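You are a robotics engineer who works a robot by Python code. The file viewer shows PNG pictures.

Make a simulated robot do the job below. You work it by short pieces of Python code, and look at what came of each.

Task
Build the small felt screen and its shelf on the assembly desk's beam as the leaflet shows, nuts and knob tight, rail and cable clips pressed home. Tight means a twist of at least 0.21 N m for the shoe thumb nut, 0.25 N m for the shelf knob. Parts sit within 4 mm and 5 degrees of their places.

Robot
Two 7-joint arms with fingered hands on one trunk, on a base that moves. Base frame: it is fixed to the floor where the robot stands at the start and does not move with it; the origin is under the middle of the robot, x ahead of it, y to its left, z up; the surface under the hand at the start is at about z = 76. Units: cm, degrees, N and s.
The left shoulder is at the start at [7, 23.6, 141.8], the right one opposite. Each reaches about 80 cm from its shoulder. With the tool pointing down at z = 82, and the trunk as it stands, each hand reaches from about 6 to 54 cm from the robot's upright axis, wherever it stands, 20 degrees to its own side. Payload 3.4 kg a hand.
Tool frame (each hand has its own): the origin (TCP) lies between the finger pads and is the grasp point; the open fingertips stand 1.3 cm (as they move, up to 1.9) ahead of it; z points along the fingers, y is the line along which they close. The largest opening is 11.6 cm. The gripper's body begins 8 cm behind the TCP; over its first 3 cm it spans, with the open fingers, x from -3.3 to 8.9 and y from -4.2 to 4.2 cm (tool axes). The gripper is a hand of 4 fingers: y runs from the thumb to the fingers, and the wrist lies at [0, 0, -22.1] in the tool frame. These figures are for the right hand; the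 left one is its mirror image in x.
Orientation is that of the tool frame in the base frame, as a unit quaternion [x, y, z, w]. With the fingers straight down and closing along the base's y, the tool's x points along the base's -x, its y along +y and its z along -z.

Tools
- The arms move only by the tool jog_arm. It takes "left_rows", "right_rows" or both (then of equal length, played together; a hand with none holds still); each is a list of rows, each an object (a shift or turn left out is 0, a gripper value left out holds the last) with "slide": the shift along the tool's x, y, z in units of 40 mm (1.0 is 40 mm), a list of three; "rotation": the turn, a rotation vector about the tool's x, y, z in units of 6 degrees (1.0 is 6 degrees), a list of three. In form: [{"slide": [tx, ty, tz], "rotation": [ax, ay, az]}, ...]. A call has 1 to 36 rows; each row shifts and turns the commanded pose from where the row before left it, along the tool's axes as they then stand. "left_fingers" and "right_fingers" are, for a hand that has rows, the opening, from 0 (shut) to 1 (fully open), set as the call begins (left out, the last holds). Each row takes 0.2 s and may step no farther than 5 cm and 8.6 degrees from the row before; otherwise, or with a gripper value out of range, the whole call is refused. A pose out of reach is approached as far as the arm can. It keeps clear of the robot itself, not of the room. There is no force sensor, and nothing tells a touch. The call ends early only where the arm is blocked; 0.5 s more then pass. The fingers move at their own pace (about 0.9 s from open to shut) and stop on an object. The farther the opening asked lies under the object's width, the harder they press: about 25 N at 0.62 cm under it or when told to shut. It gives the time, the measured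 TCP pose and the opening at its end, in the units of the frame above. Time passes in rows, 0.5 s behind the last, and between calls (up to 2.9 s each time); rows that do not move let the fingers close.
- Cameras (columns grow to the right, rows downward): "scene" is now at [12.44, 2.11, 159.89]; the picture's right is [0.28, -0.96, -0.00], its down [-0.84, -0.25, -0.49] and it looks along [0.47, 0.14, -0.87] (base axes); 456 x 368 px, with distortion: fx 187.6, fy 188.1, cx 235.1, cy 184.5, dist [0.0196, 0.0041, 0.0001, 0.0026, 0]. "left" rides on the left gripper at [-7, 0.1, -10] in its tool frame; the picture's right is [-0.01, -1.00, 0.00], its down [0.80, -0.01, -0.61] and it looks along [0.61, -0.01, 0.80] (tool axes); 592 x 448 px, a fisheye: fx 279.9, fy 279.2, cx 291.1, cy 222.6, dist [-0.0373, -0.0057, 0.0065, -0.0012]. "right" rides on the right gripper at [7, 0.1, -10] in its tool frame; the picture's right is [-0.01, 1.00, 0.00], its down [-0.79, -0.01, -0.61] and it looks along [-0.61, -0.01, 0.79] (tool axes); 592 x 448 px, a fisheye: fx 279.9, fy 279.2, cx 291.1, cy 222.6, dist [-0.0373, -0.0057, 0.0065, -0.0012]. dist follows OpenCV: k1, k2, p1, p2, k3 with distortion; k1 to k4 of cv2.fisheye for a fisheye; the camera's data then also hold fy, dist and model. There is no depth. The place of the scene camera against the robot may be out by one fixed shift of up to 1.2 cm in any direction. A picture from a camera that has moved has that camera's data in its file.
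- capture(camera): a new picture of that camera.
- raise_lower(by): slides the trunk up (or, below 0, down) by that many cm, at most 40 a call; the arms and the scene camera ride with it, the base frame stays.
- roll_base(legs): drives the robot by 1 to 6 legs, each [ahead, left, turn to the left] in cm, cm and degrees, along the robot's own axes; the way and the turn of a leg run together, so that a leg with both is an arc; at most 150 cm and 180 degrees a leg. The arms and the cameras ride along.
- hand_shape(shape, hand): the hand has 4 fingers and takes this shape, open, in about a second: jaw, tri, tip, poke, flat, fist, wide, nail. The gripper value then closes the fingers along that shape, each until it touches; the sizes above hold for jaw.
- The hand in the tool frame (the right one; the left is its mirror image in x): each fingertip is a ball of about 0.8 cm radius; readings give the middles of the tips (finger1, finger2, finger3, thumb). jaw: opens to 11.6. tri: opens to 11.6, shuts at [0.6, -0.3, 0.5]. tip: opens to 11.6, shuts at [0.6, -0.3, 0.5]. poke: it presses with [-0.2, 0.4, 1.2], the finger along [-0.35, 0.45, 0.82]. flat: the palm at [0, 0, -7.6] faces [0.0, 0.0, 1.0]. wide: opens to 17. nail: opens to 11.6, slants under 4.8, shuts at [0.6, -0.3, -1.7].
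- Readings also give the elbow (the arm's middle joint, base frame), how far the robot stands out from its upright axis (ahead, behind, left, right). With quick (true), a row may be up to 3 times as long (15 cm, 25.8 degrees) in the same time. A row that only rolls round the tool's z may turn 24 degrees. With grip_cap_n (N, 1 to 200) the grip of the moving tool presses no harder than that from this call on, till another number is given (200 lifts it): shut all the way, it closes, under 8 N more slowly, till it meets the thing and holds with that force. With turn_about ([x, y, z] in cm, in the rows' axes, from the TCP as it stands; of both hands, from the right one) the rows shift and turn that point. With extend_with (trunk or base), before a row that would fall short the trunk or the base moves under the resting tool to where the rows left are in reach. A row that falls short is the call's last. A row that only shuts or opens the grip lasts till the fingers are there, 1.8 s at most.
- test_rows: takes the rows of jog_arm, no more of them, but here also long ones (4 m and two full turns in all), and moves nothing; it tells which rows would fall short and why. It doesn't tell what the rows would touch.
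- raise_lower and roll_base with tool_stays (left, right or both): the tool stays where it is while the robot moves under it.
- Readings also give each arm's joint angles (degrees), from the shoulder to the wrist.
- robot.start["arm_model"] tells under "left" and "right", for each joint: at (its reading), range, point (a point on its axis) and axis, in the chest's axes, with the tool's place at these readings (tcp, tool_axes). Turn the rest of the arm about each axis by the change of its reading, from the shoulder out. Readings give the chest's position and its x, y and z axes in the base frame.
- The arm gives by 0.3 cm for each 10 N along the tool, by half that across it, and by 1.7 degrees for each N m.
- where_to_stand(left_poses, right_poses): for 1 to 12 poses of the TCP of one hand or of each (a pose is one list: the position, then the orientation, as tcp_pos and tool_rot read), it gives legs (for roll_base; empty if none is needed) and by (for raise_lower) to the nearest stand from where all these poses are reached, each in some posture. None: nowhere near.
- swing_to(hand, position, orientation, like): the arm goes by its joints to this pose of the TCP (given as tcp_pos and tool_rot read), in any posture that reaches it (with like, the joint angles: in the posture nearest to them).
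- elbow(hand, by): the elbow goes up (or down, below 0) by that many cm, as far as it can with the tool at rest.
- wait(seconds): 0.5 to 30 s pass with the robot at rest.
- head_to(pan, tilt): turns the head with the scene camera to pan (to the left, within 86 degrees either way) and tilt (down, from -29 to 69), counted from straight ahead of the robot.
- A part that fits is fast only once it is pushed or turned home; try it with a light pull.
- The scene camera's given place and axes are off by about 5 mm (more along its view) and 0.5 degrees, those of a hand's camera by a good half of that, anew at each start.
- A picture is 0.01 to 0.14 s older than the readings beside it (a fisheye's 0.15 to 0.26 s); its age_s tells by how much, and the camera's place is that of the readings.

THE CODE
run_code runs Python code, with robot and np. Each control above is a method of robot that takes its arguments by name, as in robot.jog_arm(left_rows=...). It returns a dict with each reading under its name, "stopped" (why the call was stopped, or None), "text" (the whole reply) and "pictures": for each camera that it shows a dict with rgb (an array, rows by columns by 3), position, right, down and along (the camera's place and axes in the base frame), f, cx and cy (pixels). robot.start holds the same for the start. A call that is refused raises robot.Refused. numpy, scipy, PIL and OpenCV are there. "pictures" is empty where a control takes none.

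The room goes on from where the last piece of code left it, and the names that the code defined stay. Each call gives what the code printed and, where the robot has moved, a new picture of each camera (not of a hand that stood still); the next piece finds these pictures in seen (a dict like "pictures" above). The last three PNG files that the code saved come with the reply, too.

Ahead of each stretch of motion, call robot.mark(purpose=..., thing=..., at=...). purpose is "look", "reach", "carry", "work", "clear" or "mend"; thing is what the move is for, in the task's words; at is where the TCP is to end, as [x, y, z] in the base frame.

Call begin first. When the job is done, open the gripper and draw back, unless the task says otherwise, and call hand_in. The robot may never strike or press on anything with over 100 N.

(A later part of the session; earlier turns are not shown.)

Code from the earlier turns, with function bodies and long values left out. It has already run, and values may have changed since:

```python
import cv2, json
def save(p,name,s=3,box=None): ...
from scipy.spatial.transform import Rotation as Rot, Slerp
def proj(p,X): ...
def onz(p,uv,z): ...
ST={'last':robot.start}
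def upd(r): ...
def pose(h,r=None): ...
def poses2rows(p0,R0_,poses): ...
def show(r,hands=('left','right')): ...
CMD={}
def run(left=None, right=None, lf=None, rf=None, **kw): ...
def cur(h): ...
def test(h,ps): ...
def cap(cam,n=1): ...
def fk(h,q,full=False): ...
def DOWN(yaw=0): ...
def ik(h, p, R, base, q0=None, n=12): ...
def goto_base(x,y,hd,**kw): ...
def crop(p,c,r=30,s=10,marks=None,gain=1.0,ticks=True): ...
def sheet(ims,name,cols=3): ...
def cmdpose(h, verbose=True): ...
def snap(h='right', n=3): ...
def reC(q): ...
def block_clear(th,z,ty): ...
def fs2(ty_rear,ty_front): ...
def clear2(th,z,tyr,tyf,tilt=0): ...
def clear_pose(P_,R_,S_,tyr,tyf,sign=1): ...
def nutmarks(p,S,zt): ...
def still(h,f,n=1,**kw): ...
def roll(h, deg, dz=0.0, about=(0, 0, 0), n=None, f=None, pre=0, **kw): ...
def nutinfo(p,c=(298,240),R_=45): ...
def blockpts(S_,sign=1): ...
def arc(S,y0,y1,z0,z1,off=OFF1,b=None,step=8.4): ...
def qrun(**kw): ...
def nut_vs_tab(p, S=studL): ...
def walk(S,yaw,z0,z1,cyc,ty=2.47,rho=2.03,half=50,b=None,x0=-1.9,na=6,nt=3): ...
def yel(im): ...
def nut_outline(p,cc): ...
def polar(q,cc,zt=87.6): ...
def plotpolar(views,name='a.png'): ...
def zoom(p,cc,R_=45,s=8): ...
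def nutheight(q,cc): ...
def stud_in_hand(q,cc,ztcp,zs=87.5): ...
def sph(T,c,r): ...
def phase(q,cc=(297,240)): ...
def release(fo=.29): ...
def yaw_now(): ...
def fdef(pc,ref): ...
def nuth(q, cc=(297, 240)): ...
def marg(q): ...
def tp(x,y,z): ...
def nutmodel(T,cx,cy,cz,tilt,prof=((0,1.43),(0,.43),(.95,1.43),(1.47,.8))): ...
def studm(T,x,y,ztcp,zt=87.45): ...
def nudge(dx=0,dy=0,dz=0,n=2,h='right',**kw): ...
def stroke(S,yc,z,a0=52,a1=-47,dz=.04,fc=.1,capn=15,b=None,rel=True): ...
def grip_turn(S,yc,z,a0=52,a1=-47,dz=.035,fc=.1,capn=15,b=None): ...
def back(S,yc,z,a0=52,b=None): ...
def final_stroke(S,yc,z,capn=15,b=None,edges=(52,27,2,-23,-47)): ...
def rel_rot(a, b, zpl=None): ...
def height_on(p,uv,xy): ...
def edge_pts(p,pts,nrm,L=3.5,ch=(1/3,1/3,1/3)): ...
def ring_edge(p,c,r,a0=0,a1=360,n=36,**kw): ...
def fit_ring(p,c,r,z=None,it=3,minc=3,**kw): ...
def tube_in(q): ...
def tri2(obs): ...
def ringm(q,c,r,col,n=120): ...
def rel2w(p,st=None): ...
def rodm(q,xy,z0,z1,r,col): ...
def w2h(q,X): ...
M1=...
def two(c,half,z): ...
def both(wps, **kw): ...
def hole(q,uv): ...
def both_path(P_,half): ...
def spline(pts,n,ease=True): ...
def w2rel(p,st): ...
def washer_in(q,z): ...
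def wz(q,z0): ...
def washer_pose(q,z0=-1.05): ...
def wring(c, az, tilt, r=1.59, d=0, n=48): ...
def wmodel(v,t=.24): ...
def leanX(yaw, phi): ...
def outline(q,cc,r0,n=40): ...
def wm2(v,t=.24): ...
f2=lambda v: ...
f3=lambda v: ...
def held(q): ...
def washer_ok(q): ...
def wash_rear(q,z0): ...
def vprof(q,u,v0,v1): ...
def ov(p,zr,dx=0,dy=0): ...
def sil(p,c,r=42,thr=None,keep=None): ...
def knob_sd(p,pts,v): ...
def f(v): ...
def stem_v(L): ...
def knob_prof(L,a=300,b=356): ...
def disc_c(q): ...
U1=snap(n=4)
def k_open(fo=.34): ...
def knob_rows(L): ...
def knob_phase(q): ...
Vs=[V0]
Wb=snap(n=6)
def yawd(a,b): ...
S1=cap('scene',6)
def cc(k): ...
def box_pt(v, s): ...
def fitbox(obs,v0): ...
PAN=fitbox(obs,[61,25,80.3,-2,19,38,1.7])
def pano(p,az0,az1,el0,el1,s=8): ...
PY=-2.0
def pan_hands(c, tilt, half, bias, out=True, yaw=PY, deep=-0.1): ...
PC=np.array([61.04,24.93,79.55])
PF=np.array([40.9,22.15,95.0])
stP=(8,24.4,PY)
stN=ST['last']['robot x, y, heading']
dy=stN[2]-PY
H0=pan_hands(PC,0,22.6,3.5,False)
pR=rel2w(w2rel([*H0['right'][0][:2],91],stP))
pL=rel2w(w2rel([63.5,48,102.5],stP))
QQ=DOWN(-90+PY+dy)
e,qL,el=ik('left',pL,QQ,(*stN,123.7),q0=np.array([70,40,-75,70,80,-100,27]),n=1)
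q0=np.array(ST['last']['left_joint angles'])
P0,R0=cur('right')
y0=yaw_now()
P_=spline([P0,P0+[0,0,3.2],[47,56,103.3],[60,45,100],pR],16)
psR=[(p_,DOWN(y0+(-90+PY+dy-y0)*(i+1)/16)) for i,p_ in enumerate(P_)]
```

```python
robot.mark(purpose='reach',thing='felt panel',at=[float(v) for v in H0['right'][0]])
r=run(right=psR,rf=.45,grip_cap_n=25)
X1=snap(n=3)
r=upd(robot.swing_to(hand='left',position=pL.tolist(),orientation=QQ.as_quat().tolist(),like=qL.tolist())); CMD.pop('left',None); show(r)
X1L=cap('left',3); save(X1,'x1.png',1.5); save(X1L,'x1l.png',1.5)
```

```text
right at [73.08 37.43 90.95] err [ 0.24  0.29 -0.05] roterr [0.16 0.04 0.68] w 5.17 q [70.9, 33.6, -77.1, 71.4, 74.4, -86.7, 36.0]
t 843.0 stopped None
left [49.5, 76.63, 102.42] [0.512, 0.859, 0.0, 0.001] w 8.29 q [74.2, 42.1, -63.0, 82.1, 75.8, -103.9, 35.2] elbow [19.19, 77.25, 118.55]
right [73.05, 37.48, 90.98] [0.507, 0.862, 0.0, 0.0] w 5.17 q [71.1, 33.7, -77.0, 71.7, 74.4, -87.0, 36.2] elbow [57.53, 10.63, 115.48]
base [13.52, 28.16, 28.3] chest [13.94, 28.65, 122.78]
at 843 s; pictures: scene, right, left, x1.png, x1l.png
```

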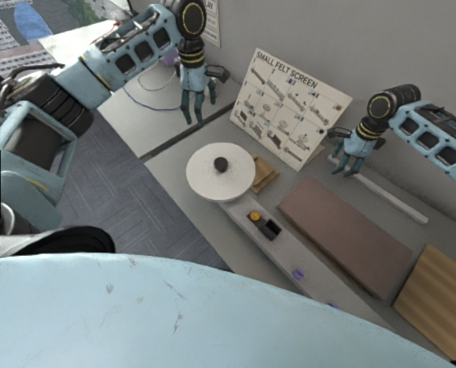

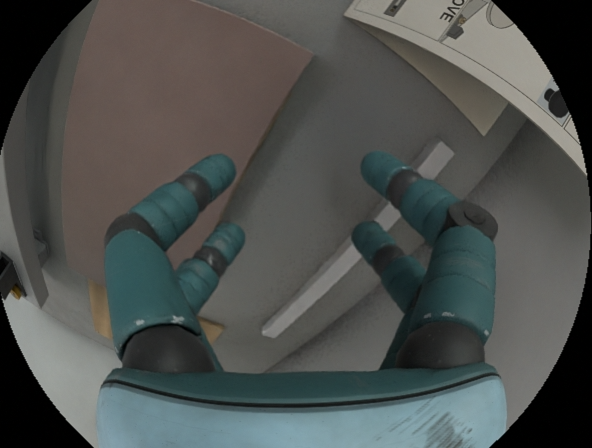

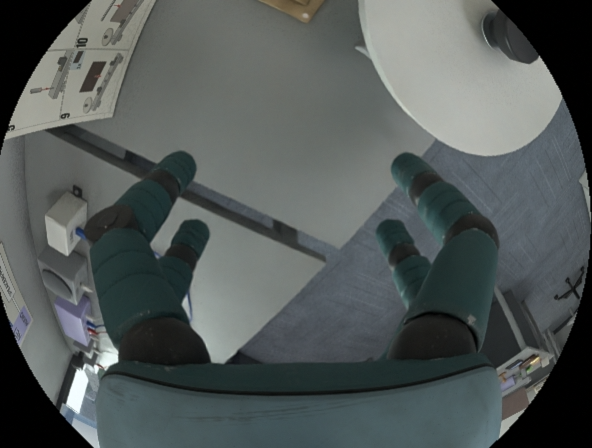

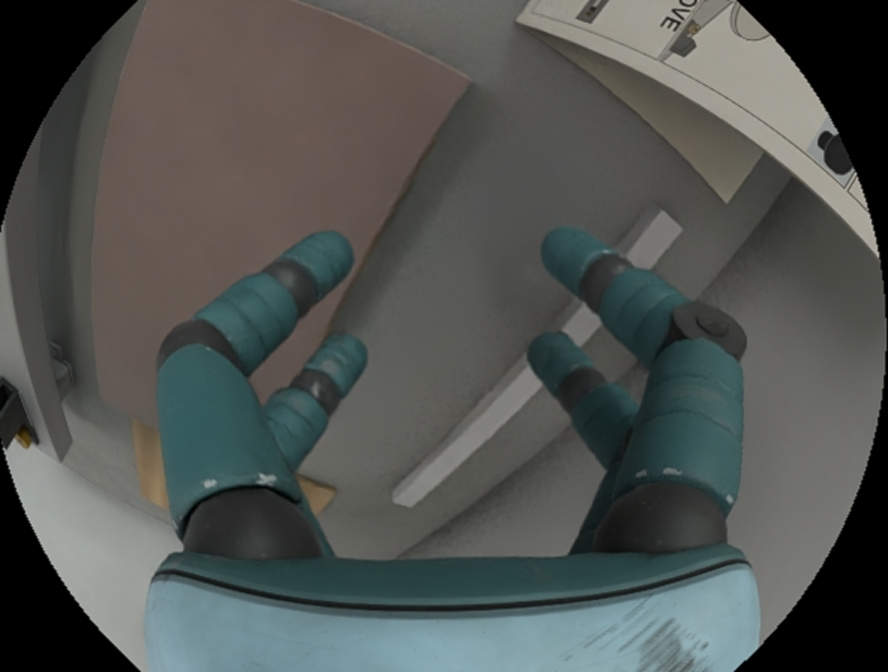

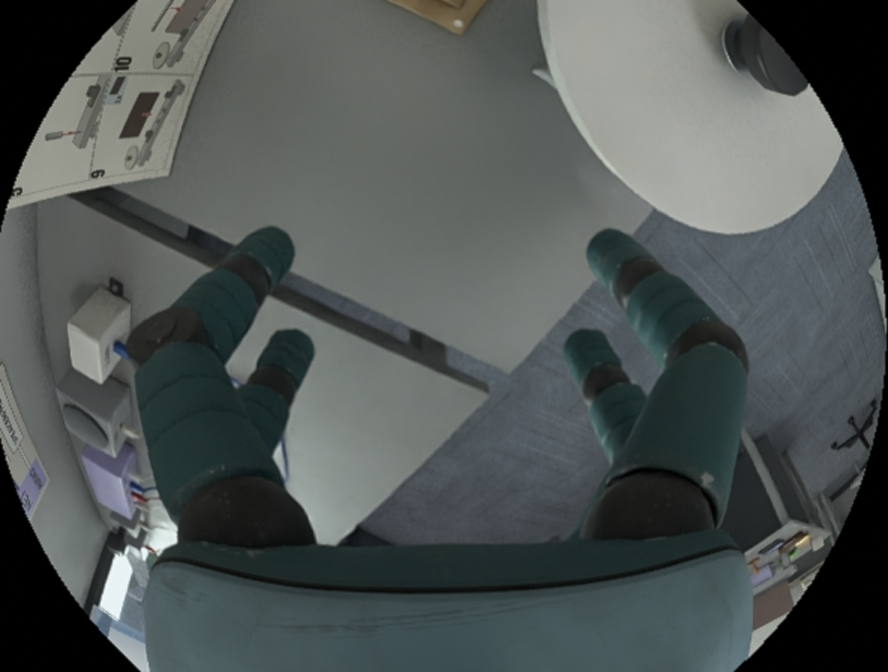

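```python
r=goto_base(*stP)
r=upd(robot.head_to(pan=0,tilt=52))
X2=snap(n=4); X2L=cap('left',4); S2=cap('scene',4)
def box_marks(p,v,n=12):
    o=[]
    for b in (0,1):
        cs=[box_pt(v,(sx,sy,b)) for sx,sy in ((-1,-1),(1,-1),(1,1),(-1,1),(-1,-1))]
        o+= [a+(c-a)*t for a,c in zip(cs[:-1],cs[1:]) for t in np.linspace(0,1,n,endpoint=False)]
    o=np.array(o); k=((o-p['position'])@p['along'])>.3*np.linalg.norm(o-p['position'],axis=1); return proj(p,o[k])
def full(p,marks,s=2,gain=1.3):
    im=np.clip(cv2.resize(p['rgb'],None,fx=s,fy=s,interpolation=cv2.INTER_CUBIC).astype(float)*gain,0,255).astype(np.uint8)
    for pts,col in marks:
        for u,v in np.atleast_2d(pts): cv2.circle(im,(int((u+.5)*s),int((v+.5)*s)),1,col,-1)
    return im
sheet([full(q,[(box_marks(q,PAN),(0,255,0))],1.6) for q in (X2L,X2)],'x2.png',2)
```

```text
t 845.0 stopped None
left [63.48, 48.43, 102.36] [0.717, 0.697, 0.0, 0.0] w 8.29 q [74.2, 42.0, -63.1, 82.0, 75.6, -103.9, 35.1] elbow [37.46, 64.2, 118.04]
right [64.21, 2.91, 90.92] [0.713, 0.701, 0.0, -0.001] w 5.17 q [71.1, 33.6, -77.0, 71.6, 74.4, -86.9, 36.2] elbow [37.34, -12.43, 115.51]
base [8.01, 24.35, -1.3] chest [8.51, 24.75, 122.94]
at 846 s; pictures: scene, right, left, x2.png
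```

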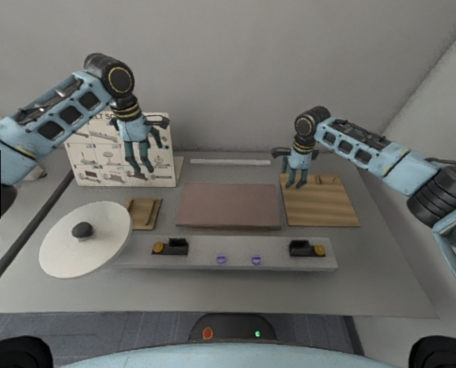

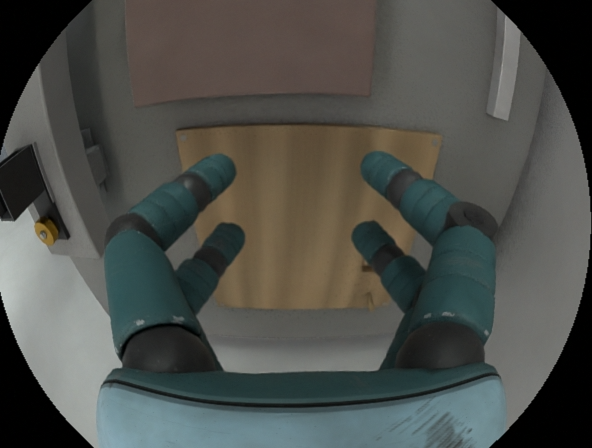

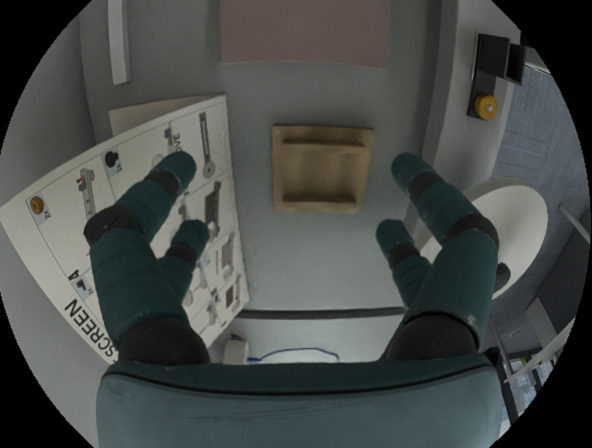

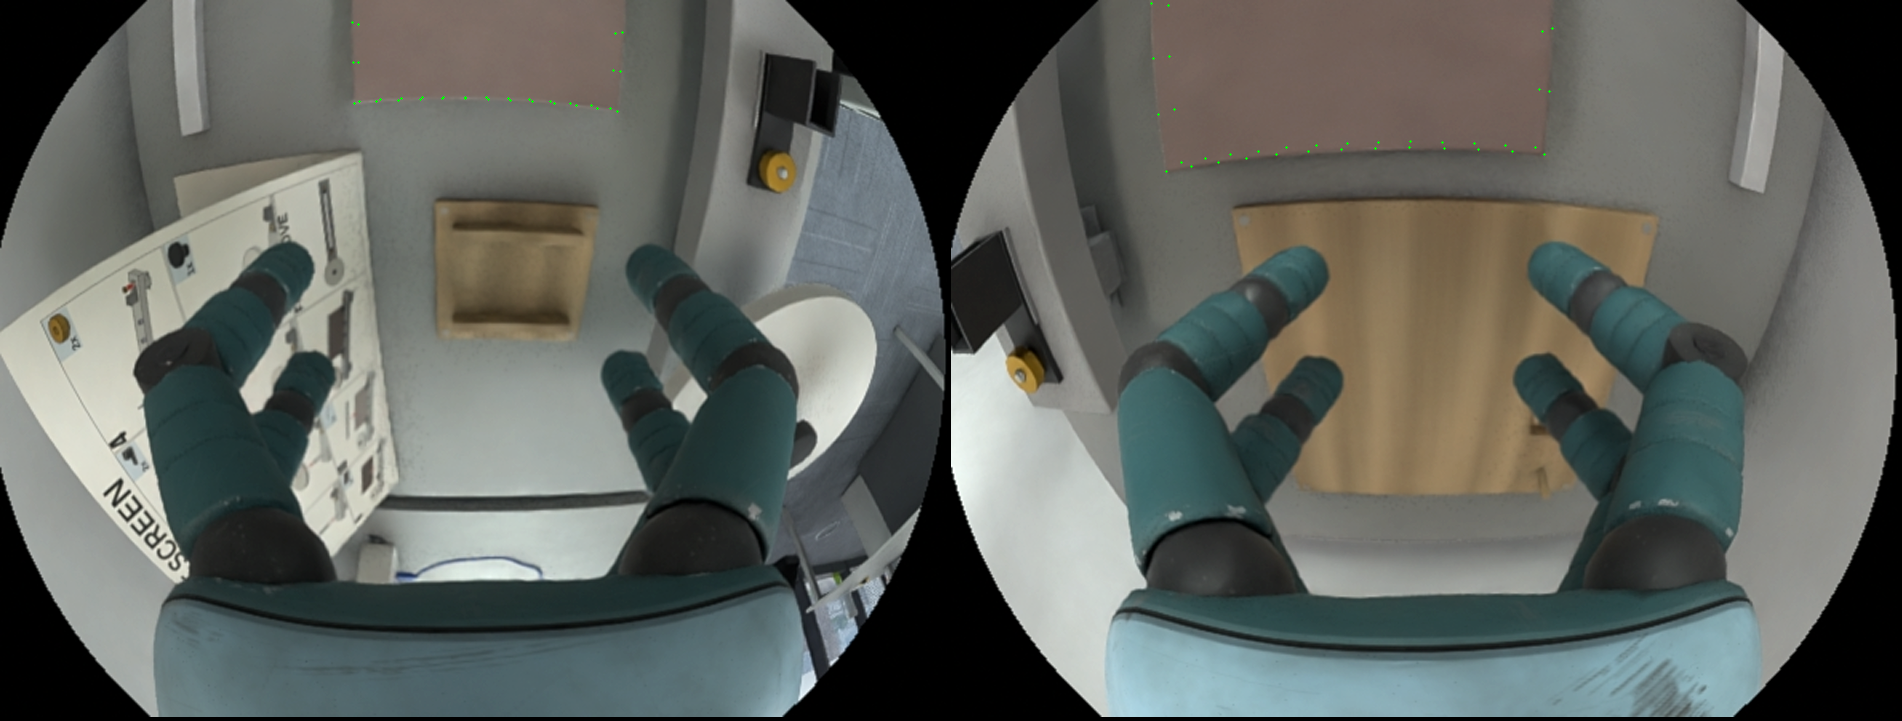

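```python
for h,q in (('right',X2),('left',X2L)):
    p,R=pose(h); CMD[h]=(p,R)
from scipy.spatial.transform import Slerp
Ha=pan_hands(PC,0,22.2,3.5,False,deep=-.45)
def flow(h,pts,Q,n,ease=True):
    p,R=cur(h); P_=spline([p]+list(pts),n,ease); sl=Slerp([0,1],Rot.concatenate([R,Q])); return [(P_[i],sl(min(1,(i+1)/(n-2)))) for i in range(n)]
pl,Ql=Ha['left']; pr,Qr=Ha['right']; print(pl,pr)
psL=flow('left',[pl+[0,.5,7],pl+[0,.1,2],pl],Ql,10); psR=flow('right',[pr+[0,-.1,3],pr],Qr,10)
t=robot.test_rows(left_rows=poses2rows(*cur('left'),psL),right_rows=poses2rows(*cur('right'),psR))['text']; print(t[:60])
robot.mark(purpose='reach',thing='felt panel',at=[float(v) for v in pr])
r=run(left=psL,right=psR,lf=.45,rf=.45); print(r['left_fingertips'],r['right_fingertips'])
X3=snap(n=4); X3L=cap('left',4)
sheet([full(q,[(box_marks(q,PAN),(0,255,0))],1.6) for q in (X3L,X3)],'x3.png',2)
```

```text
[65.31 46.99 79.6 ] [63.76  2.62 79.6 ]
every row is in reach
left fingertips at the last pose, as n
left at [65.41 46.82 79.77] err [ 0.1  -0.17  0.17] roterr [ 0.    0.   -0.11] w 5.18 q [57.7, 28.6, -70.9, 56.9, 64.8, -76.6, 25.7]
right at [63.8   2.64 79.69] err [0.04 0.02 0.09] roterr [ 0.08 -0.24  0.06] w 5.17 q [61.2, 27.1, -79.0, 58.5, 69.2, -74.2, 32.3]
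[[-1.92, 3.39, 0.46], [1.99, 3.43, 0.51], [1.92, -3.36, 0.47], [-1.88, -3.39, 0.35]] [[1.91, 3.39, 0.36], [-1.87, 3.5, 0.5], [-1.96, -3.37, 0.56], [1.78, -3.4, 0.39]]
at 849 s; pictures: scene, right, left, x3.png
```

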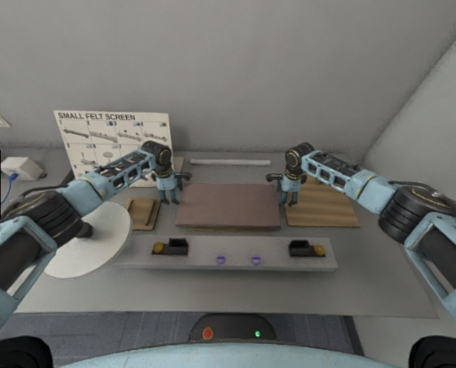

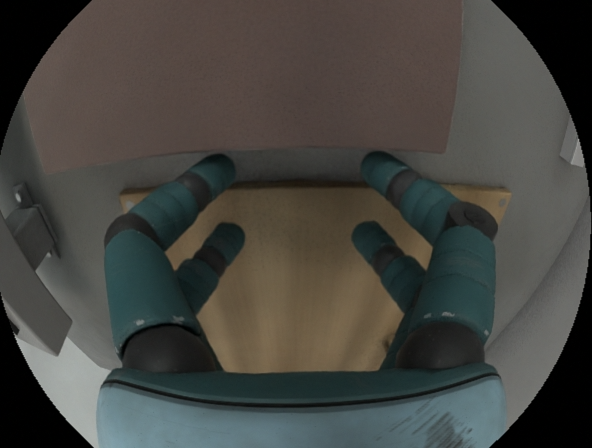

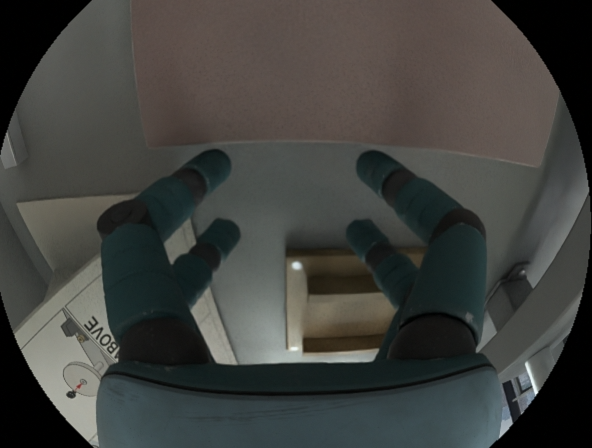

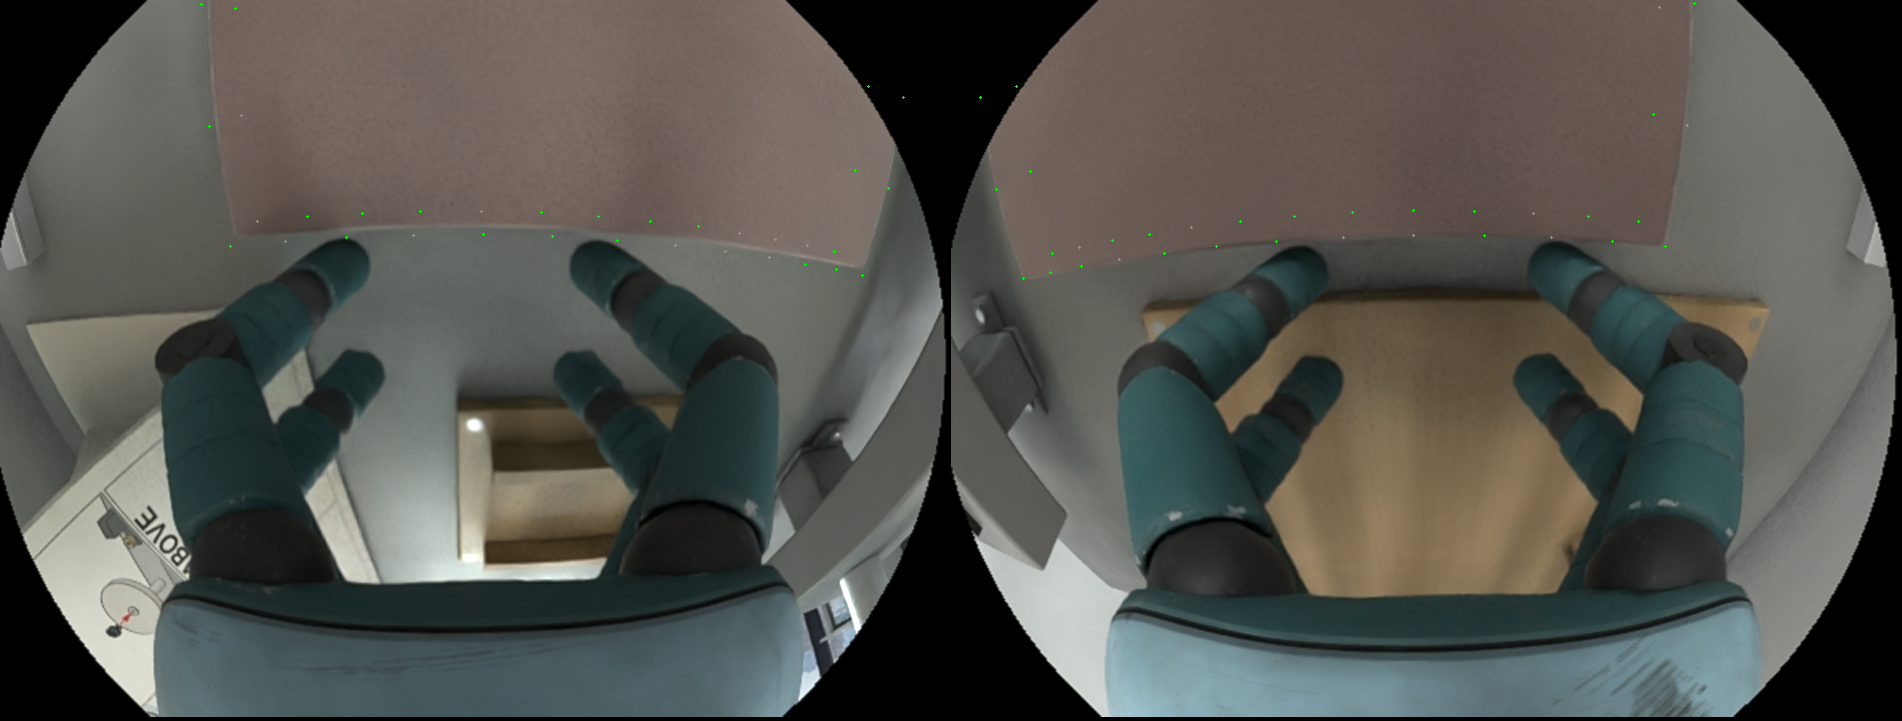

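```python
def pan_run(wps,**kw):
    # wps: list of (centre, tilt, half[, yaw]); one per row
    L=[];R_=[]
    for w in wps:
        H=pan_hands(w[0],w[1],w[2],3.5,False,deep=-.45,yaw=w[3] if len(w)>3 else PY); L.append((H['left'][0]+DL,H['left'][1])); R_.append((H['right'][0]+DR,H['right'][1]))
    if kw.pop('dry',False): return robot.test_rows(left_rows=poses2rows(*cur('left'),L),right_rows=poses2rows(*cur('right'),R_))['text']
    r=run(left=L,right=R_,**kw); print('gap',np.linalg.norm(pose('left')[0]-pose('right')[0]).round(2),r['left_fingertips'],r['right_fingertips']); return r
DL=np.array([-.05,0,-.1]); DR=np.array([0,0,-.05])
r=pan_run([(PC,0,h_) for h_ in (21.8,21.45,21.2,21.0,20.8)])
X4=snap(n=4); X4L=cap('left',4)
sheet([full(q,[(box_marks(q,PAN),(0,255,0))],1.6) for q in (X4L,X4)],'x4.png',2)
```

```text
left at [65.26 46.04 79.69] err [0.05 0.44 0.19] roterr [ 0.49 -0.01  0.3 ] w 5.19 q [57.7, 27.7, -71.0, 56.8, 64.1, -77.0, 27.0]
right at [63.88  3.25 79.64] err [ 0.07 -0.77  0.09] roterr [-0.32  0.01 -0.35] w 5.19 q [61.2, 25.7, -78.9, 57.5, 68.6, -74.6, 33.0]
gap 42.81 [[-1.96, 3.41, 0.41], [1.99, 3.43, 0.51], [1.92, -3.36, 0.47], [-1.85, -3.4, 0.53]] [[1.91, 3.39, 0.36], [-1.87, 3.5, 0.5], [-1.96, -3.37, 0.56], [1.83, -3.41, 0.56]]
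at 851 s; pictures: scene, right, left, x4.png
```

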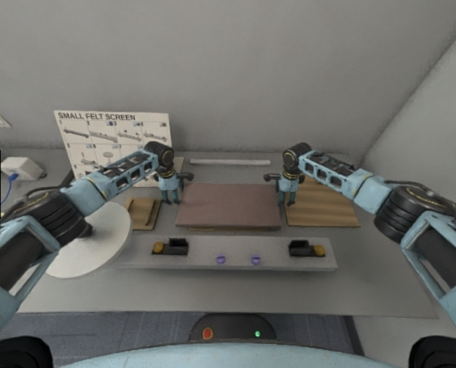

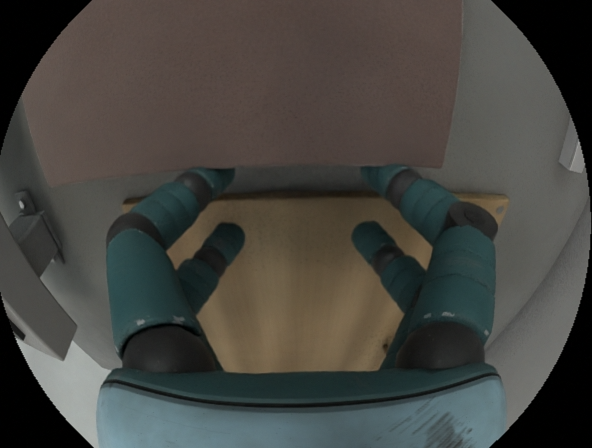

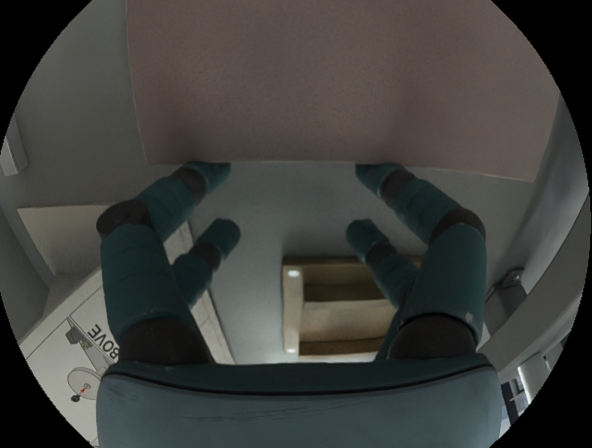

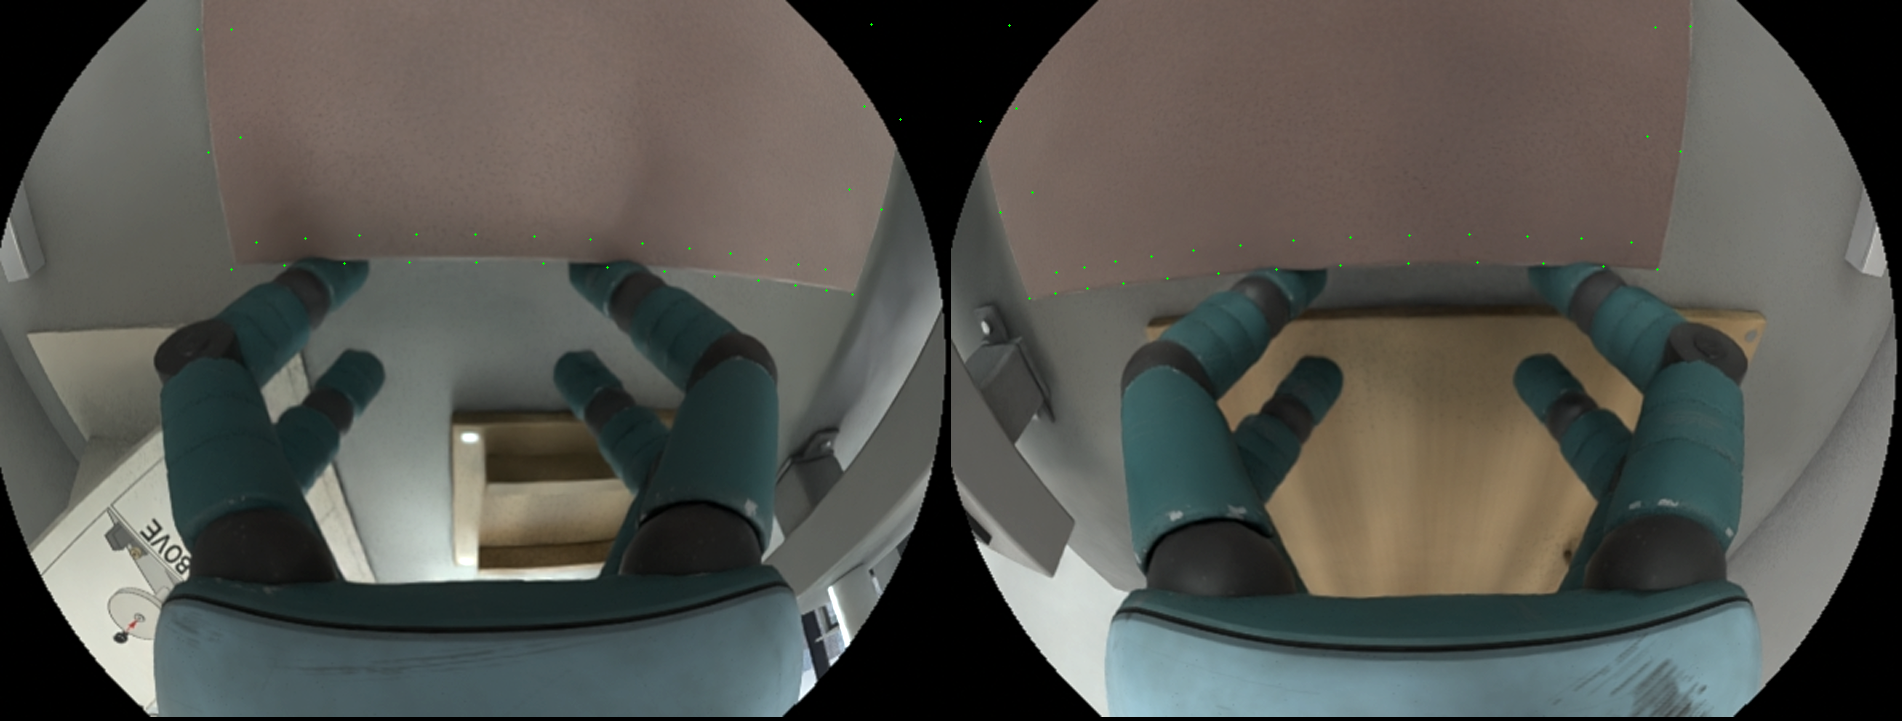

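```python
robot.mark(purpose='carry',thing='felt panel',at=[39.6,0.8,98.5])
HALF=20.9
r=pan_run([(PC+[0,0,z],0,HALF) for z in (.4,1.2,2.2,3)])
X5=snap(n=3); X5L=cap('left',3)
def pan_corners(q,guess):
    # the two corners of the held end, from the straight edges
    return [edge_pts(q,np.array([g]),np.array([n]),L=6)[0,:2].round(1).tolist() for g,n in guess]
GR=[((300,166),(0,1)),((100,178),(0,1)),((425,166),(0,1)),((450,130),(1,0)),((38,155),(1,0))]; GL=[((295,160),(0,1)),((160,164),(0,1)),((490,176),(0,1)),((140,130),(1,0)),((541,150),(1,0))]
for a,b in ((X4,X4L),(X5,X5L)): print(pan_corners(a,GR),pan_corners(b,GL))
```

```text
left at [65.22 46.23 82.67] err [0.   0.53 0.17] roterr [ 0.4  -0.09  0.06] w 5.22 q [59.0, 30.4, -69.8, 62.3, 64.5, -80.7, 28.9]
right at [63.81  3.36 82.56] err [ 0.   -0.56  0.01] roterr [-0.33 -0.32 -0.11] w 5.19 q [63.9, 28.6, -79.8, 63.1, 70.1, -77.3, 35.3]
gap 42.89 [[-1.96, 3.41, 0.41], [1.99, 3.43, 0.51], [1.92, -3.36, 0.47], [-1.8, -3.54, 0.51]] [[1.91, 3.39, 0.36], [-1.87, 3.5, 0.5], [-1.96, -3.37, 0.56], [1.96, -3.4, 0.4]]
[[300.0, 162.9], [100.0, 175.3], [425.0, 167.3], [449.4, 130.0], [36.4, 155.0]] [[295.0, 160.1], [160.0, 164.4], [490.0, 175.9], [138.0, 130.0], [544.6, 150.0]]
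[[300.0, 164.7], [100.0, 176.3], [425.0, 171.0], [450.6, 130.0], [36.9, 155.0]] [[295.0, 158.8], [160.0, 167.8], [490.0, 173.8], [140.3, 130.0], [545.2, 150.0]]
at 852 s; pictures: scene, right, left
```

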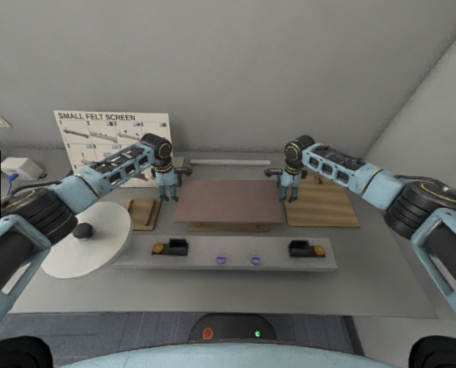

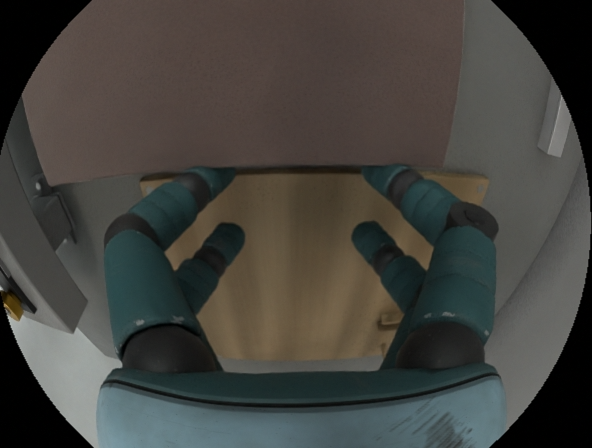

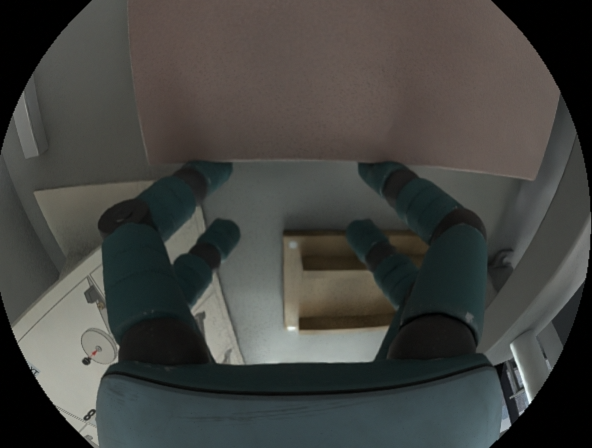

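```python
print('cmd',cmdpose('left').round(2),cmdpose('right').round(2),CMD['left'][0].round(2),CMD['right'][0].round(2))
cz0=ST['last']['chest position'][2]
r=upd(robot.raise_lower(by=1.0)); print(r['stopped'],r['chest position'],cz0)
print(pose('left')[0],pose('right')[0],np.linalg.norm(pose('left')[0]-pose('right')[0]).round(2))
print('cmd',cmdpose('left').round(2),cmdpose('right').round(2))
X6=snap(n=2); X6L=cap('left',2); print(pan_corners(X6,GR),pan_corners(X6L,GL))
```

```text
cmd [65.19 45.51 82.7 ] [63.79  3.94 82.63] [65.22 45.7  82.5 ] [63.81  3.92 82.55]
None [8.57, 24.55, 123.85] 123.03
[65.25 46.17 83.62] [63.79  3.26 83.43] 42.94
cmd [65.18 45.54 83.69] [63.82  3.96 83.67]
[[300.0, 164.3], [100.0, 177.2], [425.0, 168.3], [450.5, 130.0], [39.0, 155.0]] [[295.0, 159.1], [160.0, 165.8], [490.0, 173.7], [139.1, 130.0], [543.4, 150.0]]
at 853 s; pictures: scene, right, left
```

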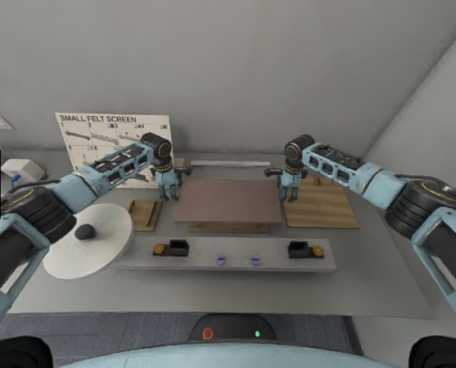

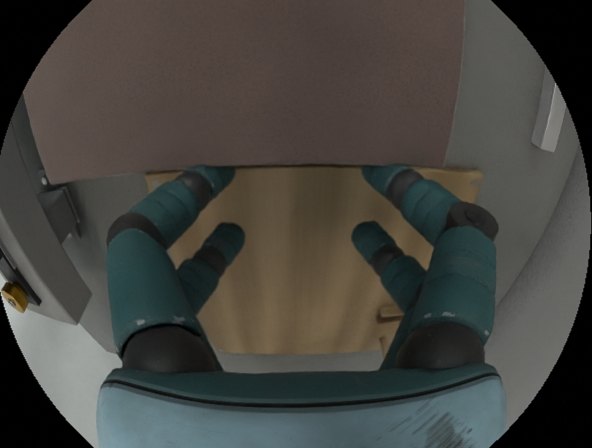

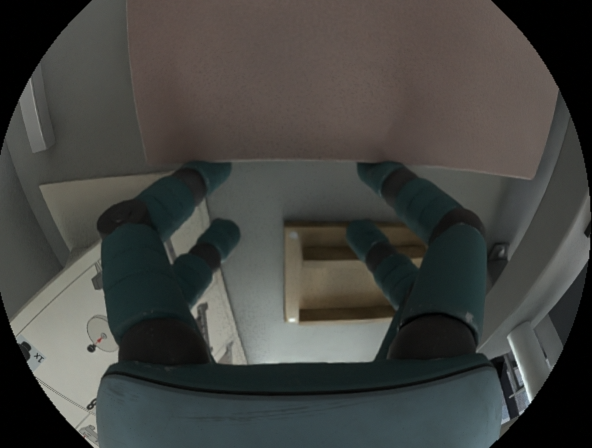

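```python
r=upd(robot.raise_lower(by=11.0)); print(r['stopped'],r['chest position'])
for h in ('left','right'): CMD[h]=(CMD[h][0]+[0,0,12],CMD[h][1]); print(h,CMD[h][0].round(2),cmdpose(h).round(2),pose(h)[0])
n=20; u=np.linspace(0,1,n+1)[1:]; u=.5*u+.25*(1-np.cos(np.pi*u))
C0=PC+[0,0,15]; C1=np.array([60.5,21.75,102.3])
W=[(C0+(C1-C0)*t,90*t,HALF) for t in u]
print(pan_run(W,dry=True))
for h in ('left','right'):
    q=np.array(ST['last'][h+'_joint angles'])
    for w in W[3::4]:
        p,Q=pan_hands(w[0],w[1],w[2],3.5,False,deep=-.45)[h]; e,q,el=ik(h,p,Q,(8,24.35,-1.3,135),q0=q,n=1); print(h,round(w[1]),q.round(0),el.round(0))
```

```text
None [8.64, 24.48, 134.63]
left [65.22 45.7  94.5 ] [65.19 45.53 94.7 ] [65.3  46.21 94.6 ]
right [63.81  3.92 94.55] [63.82  3.96 94.67] [63.87  3.42 94.4 ]
every row is in reach
left fingertips at the last pose, as now bent (base frame): [[61.5, 40.6, 109.3], [61.6, 44.4, 109.3], [61.6, 44.4, 102.5], [61.5, 40.6, 102.5]]
right fingertips at the last pose, as now bent (base frame): [[60.2, 2.8, 109.2], [60.1, -1.0, 109.2], [60.1, -1.0, 102.4], [60.3, 2.8, 102.4]]
left 13 [ 54.  39. -68.  80.  55. -73.  39.] [ 35.  62. 123.]
left 34 [ 47.  49. -68. 102.  34. -63.  56.] [ 31.  66. 122.]
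left 56 [ 38.  55. -70. 115.  -2. -57.  80.] [ 27.  68. 122.]
left 77 [ 28.  54. -70. 115. -39. -58.  99.] [ 25.  68. 119.]
left 90 [ 23.  51. -71. 110. -61. -61. 112.] [ 24.  67. 118.]
right 13 [ 61.  38. -79.  81.  59. -71.  47.] [ 35. -14. 124.]
right 34 [ 54.  49. -77. 103.  34. -63.  64.] [ 30. -19. 124.]
right 56 [ 45.  57. -79. 116.  -2. -59.  86.] [ 26. -21. 123.]
right 77 [ 33.  58. -77. 116. -38. -60. 104.] [ 23. -21. 121.]
right 90 [ 26.  56. -76. 111. -60. -64. 116.] [ 22. -21. 120.]
at 855 s; pictures: scene, right, left
```

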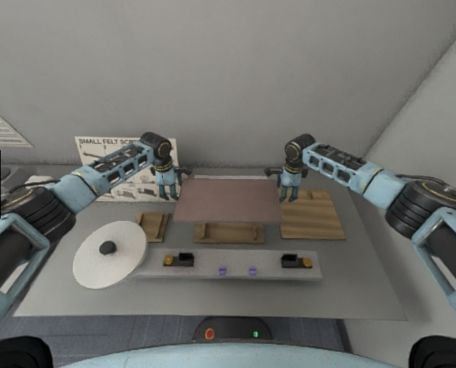

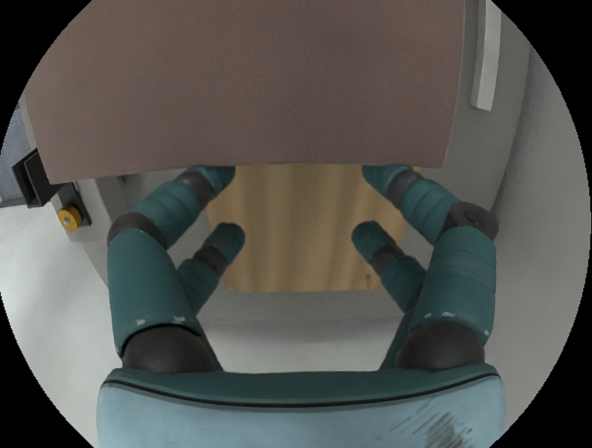

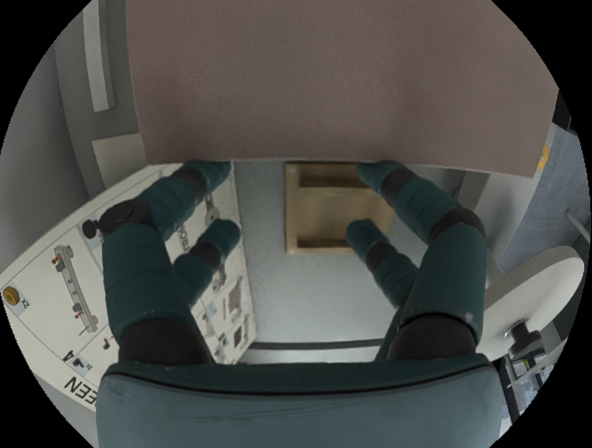

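```python
r=pan_run(W)
X7=snap(n=3); X7L=cap('left',3); print(pan_corners(X7,GR),pan_corners(X7L,GL)); show(r)
```

```text
left at [ 61.18  43.13 105.78] err [0.05 0.49 0.08] roterr [ 0.34 -0.01  0.51] w 5.26 q [25.5, 52.7, -74.8, 111.3, -60.3, -64.2, 112.0]
right at [ 59.79   0.3  105.83] err [ 0.07 -0.56  0.08] roterr [-0.   -0.11 -0.64] w 5.24 q [34.4, 58.3, -85.7, 112.1, -58.2, -68.2, 118.7]
gap 42.85 [[-1.91, 3.37, 0.53], [1.99, 3.43, 0.51], [1.92, -3.36, 0.47], [-1.9, -3.42, 0.45]] [[1.91, 3.39, 0.36], [-1.87, 3.5, 0.5], [-1.96, -3.37, 0.56], [1.92, -3.34, 0.45]]
[[300.0, 164.3], [100.0, 176.5], [425.0, 168.3], [449.8, 130.0], [37.5, 155.0]] [[295.0, 159.5], [160.0, 164.3], [490.0, 179.1], [141.6, 130.0], [544.2, 150.0]]
t 859.7 stopped None
left [61.18, 43.13, 105.78] [0.508, 0.492, 0.495, 0.505] w 5.26 q [25.5, 52.7, -74.8, 111.3, -60.3, -64.2, 112.0] elbow [24.88, 67.91, 118.28]
right [59.79, 0.3, 105.83] [0.511, 0.488, 0.489, 0.512] w 5.24 q [34.4, 58.3, -85.7, 112.1, -58.2, -68.2, 118.7] elbow [23.83, -21.11, 121.09]
base [8.01, 24.35, -1.3] chest [8.3, 24.68, 134.84]
at 860 s; pictures: scene, right, left
```

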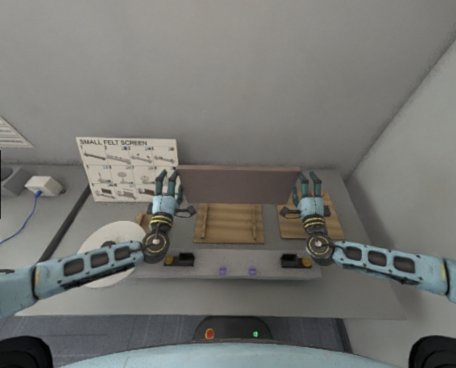

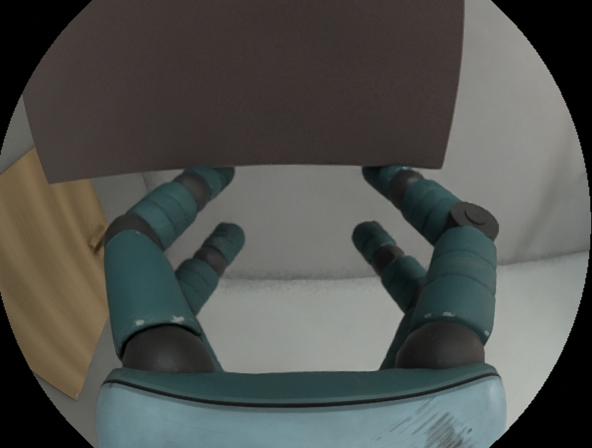

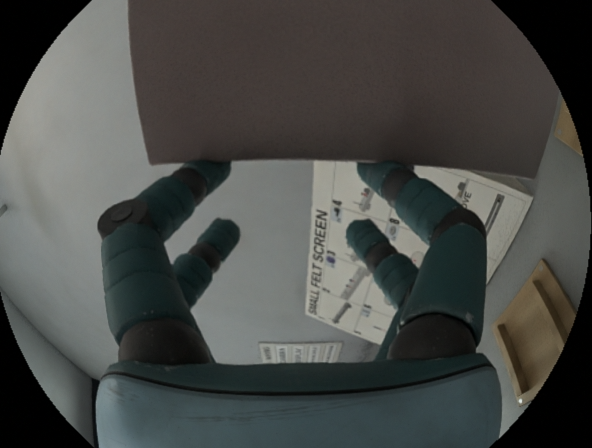

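```python
b0_=np.array(ST['last']['robot x, y, heading']); Cp={h:CMD[h] for h in CMD}
r=upd(robot.roll_base(legs=[[-19.3,0,0]])); show(r); b1_=np.array(r['robot x, y, heading'])
Rz=Rot.from_euler('z',b1_[2]-b0_[2],degrees=True)
for h in ('left','right'):
    CMD[h]=(rel2w(w2rel(Cp[h][0],b0_)),Rz*Cp[h][1]); print(h,CMD[h][0].round(2),cmdpose(h).round(2),pose(h)[0],np.degrees((pose(h)[1]*CMD[h][1].inv()).as_rotvec()).round(2))
X8=snap(n=6); X8L=cap('left',6); S3=cap('scene',6)
sheet([crop(X8L,(520,170),65,7,gain=1.6),crop(X8,(70,175),65,7,gain=1.6)],'x8.png',2)
```

```text
t 862.2 stopped None
left [41.76, 43.38, 105.86] [0.509, 0.491, 0.494, 0.506] w 5.19 q [25.5, 52.7, -74.8, 111.4, -60.3, -64.2, 112.0] elbow [5.3, 68.6, 118.55]
right [40.35, 0.69, 105.85] [0.512, 0.487, 0.489, 0.511] w 5.23 q [34.4, 58.2, -85.7, 112.1, -58.2, -68.3, 118.8] elbow [4.09, -20.42, 121.45]
base [-11.56, 25.19, -1.2] chest [-11.1, 25.07, 135.04]
left [ 41.53  43.57 105.7 ] [ 41.66  42.91 105.92] [ 41.76  43.38 105.86] [ 0.34 -0.01  0.18]
right [ 40.19   1.79 105.75] [ 40.19   1.31 105.78] [ 40.35   0.69 105.85] [ 0.17 -0.06 -0.79]
at 862 s; pictures: scene, right, left, x8.png
```

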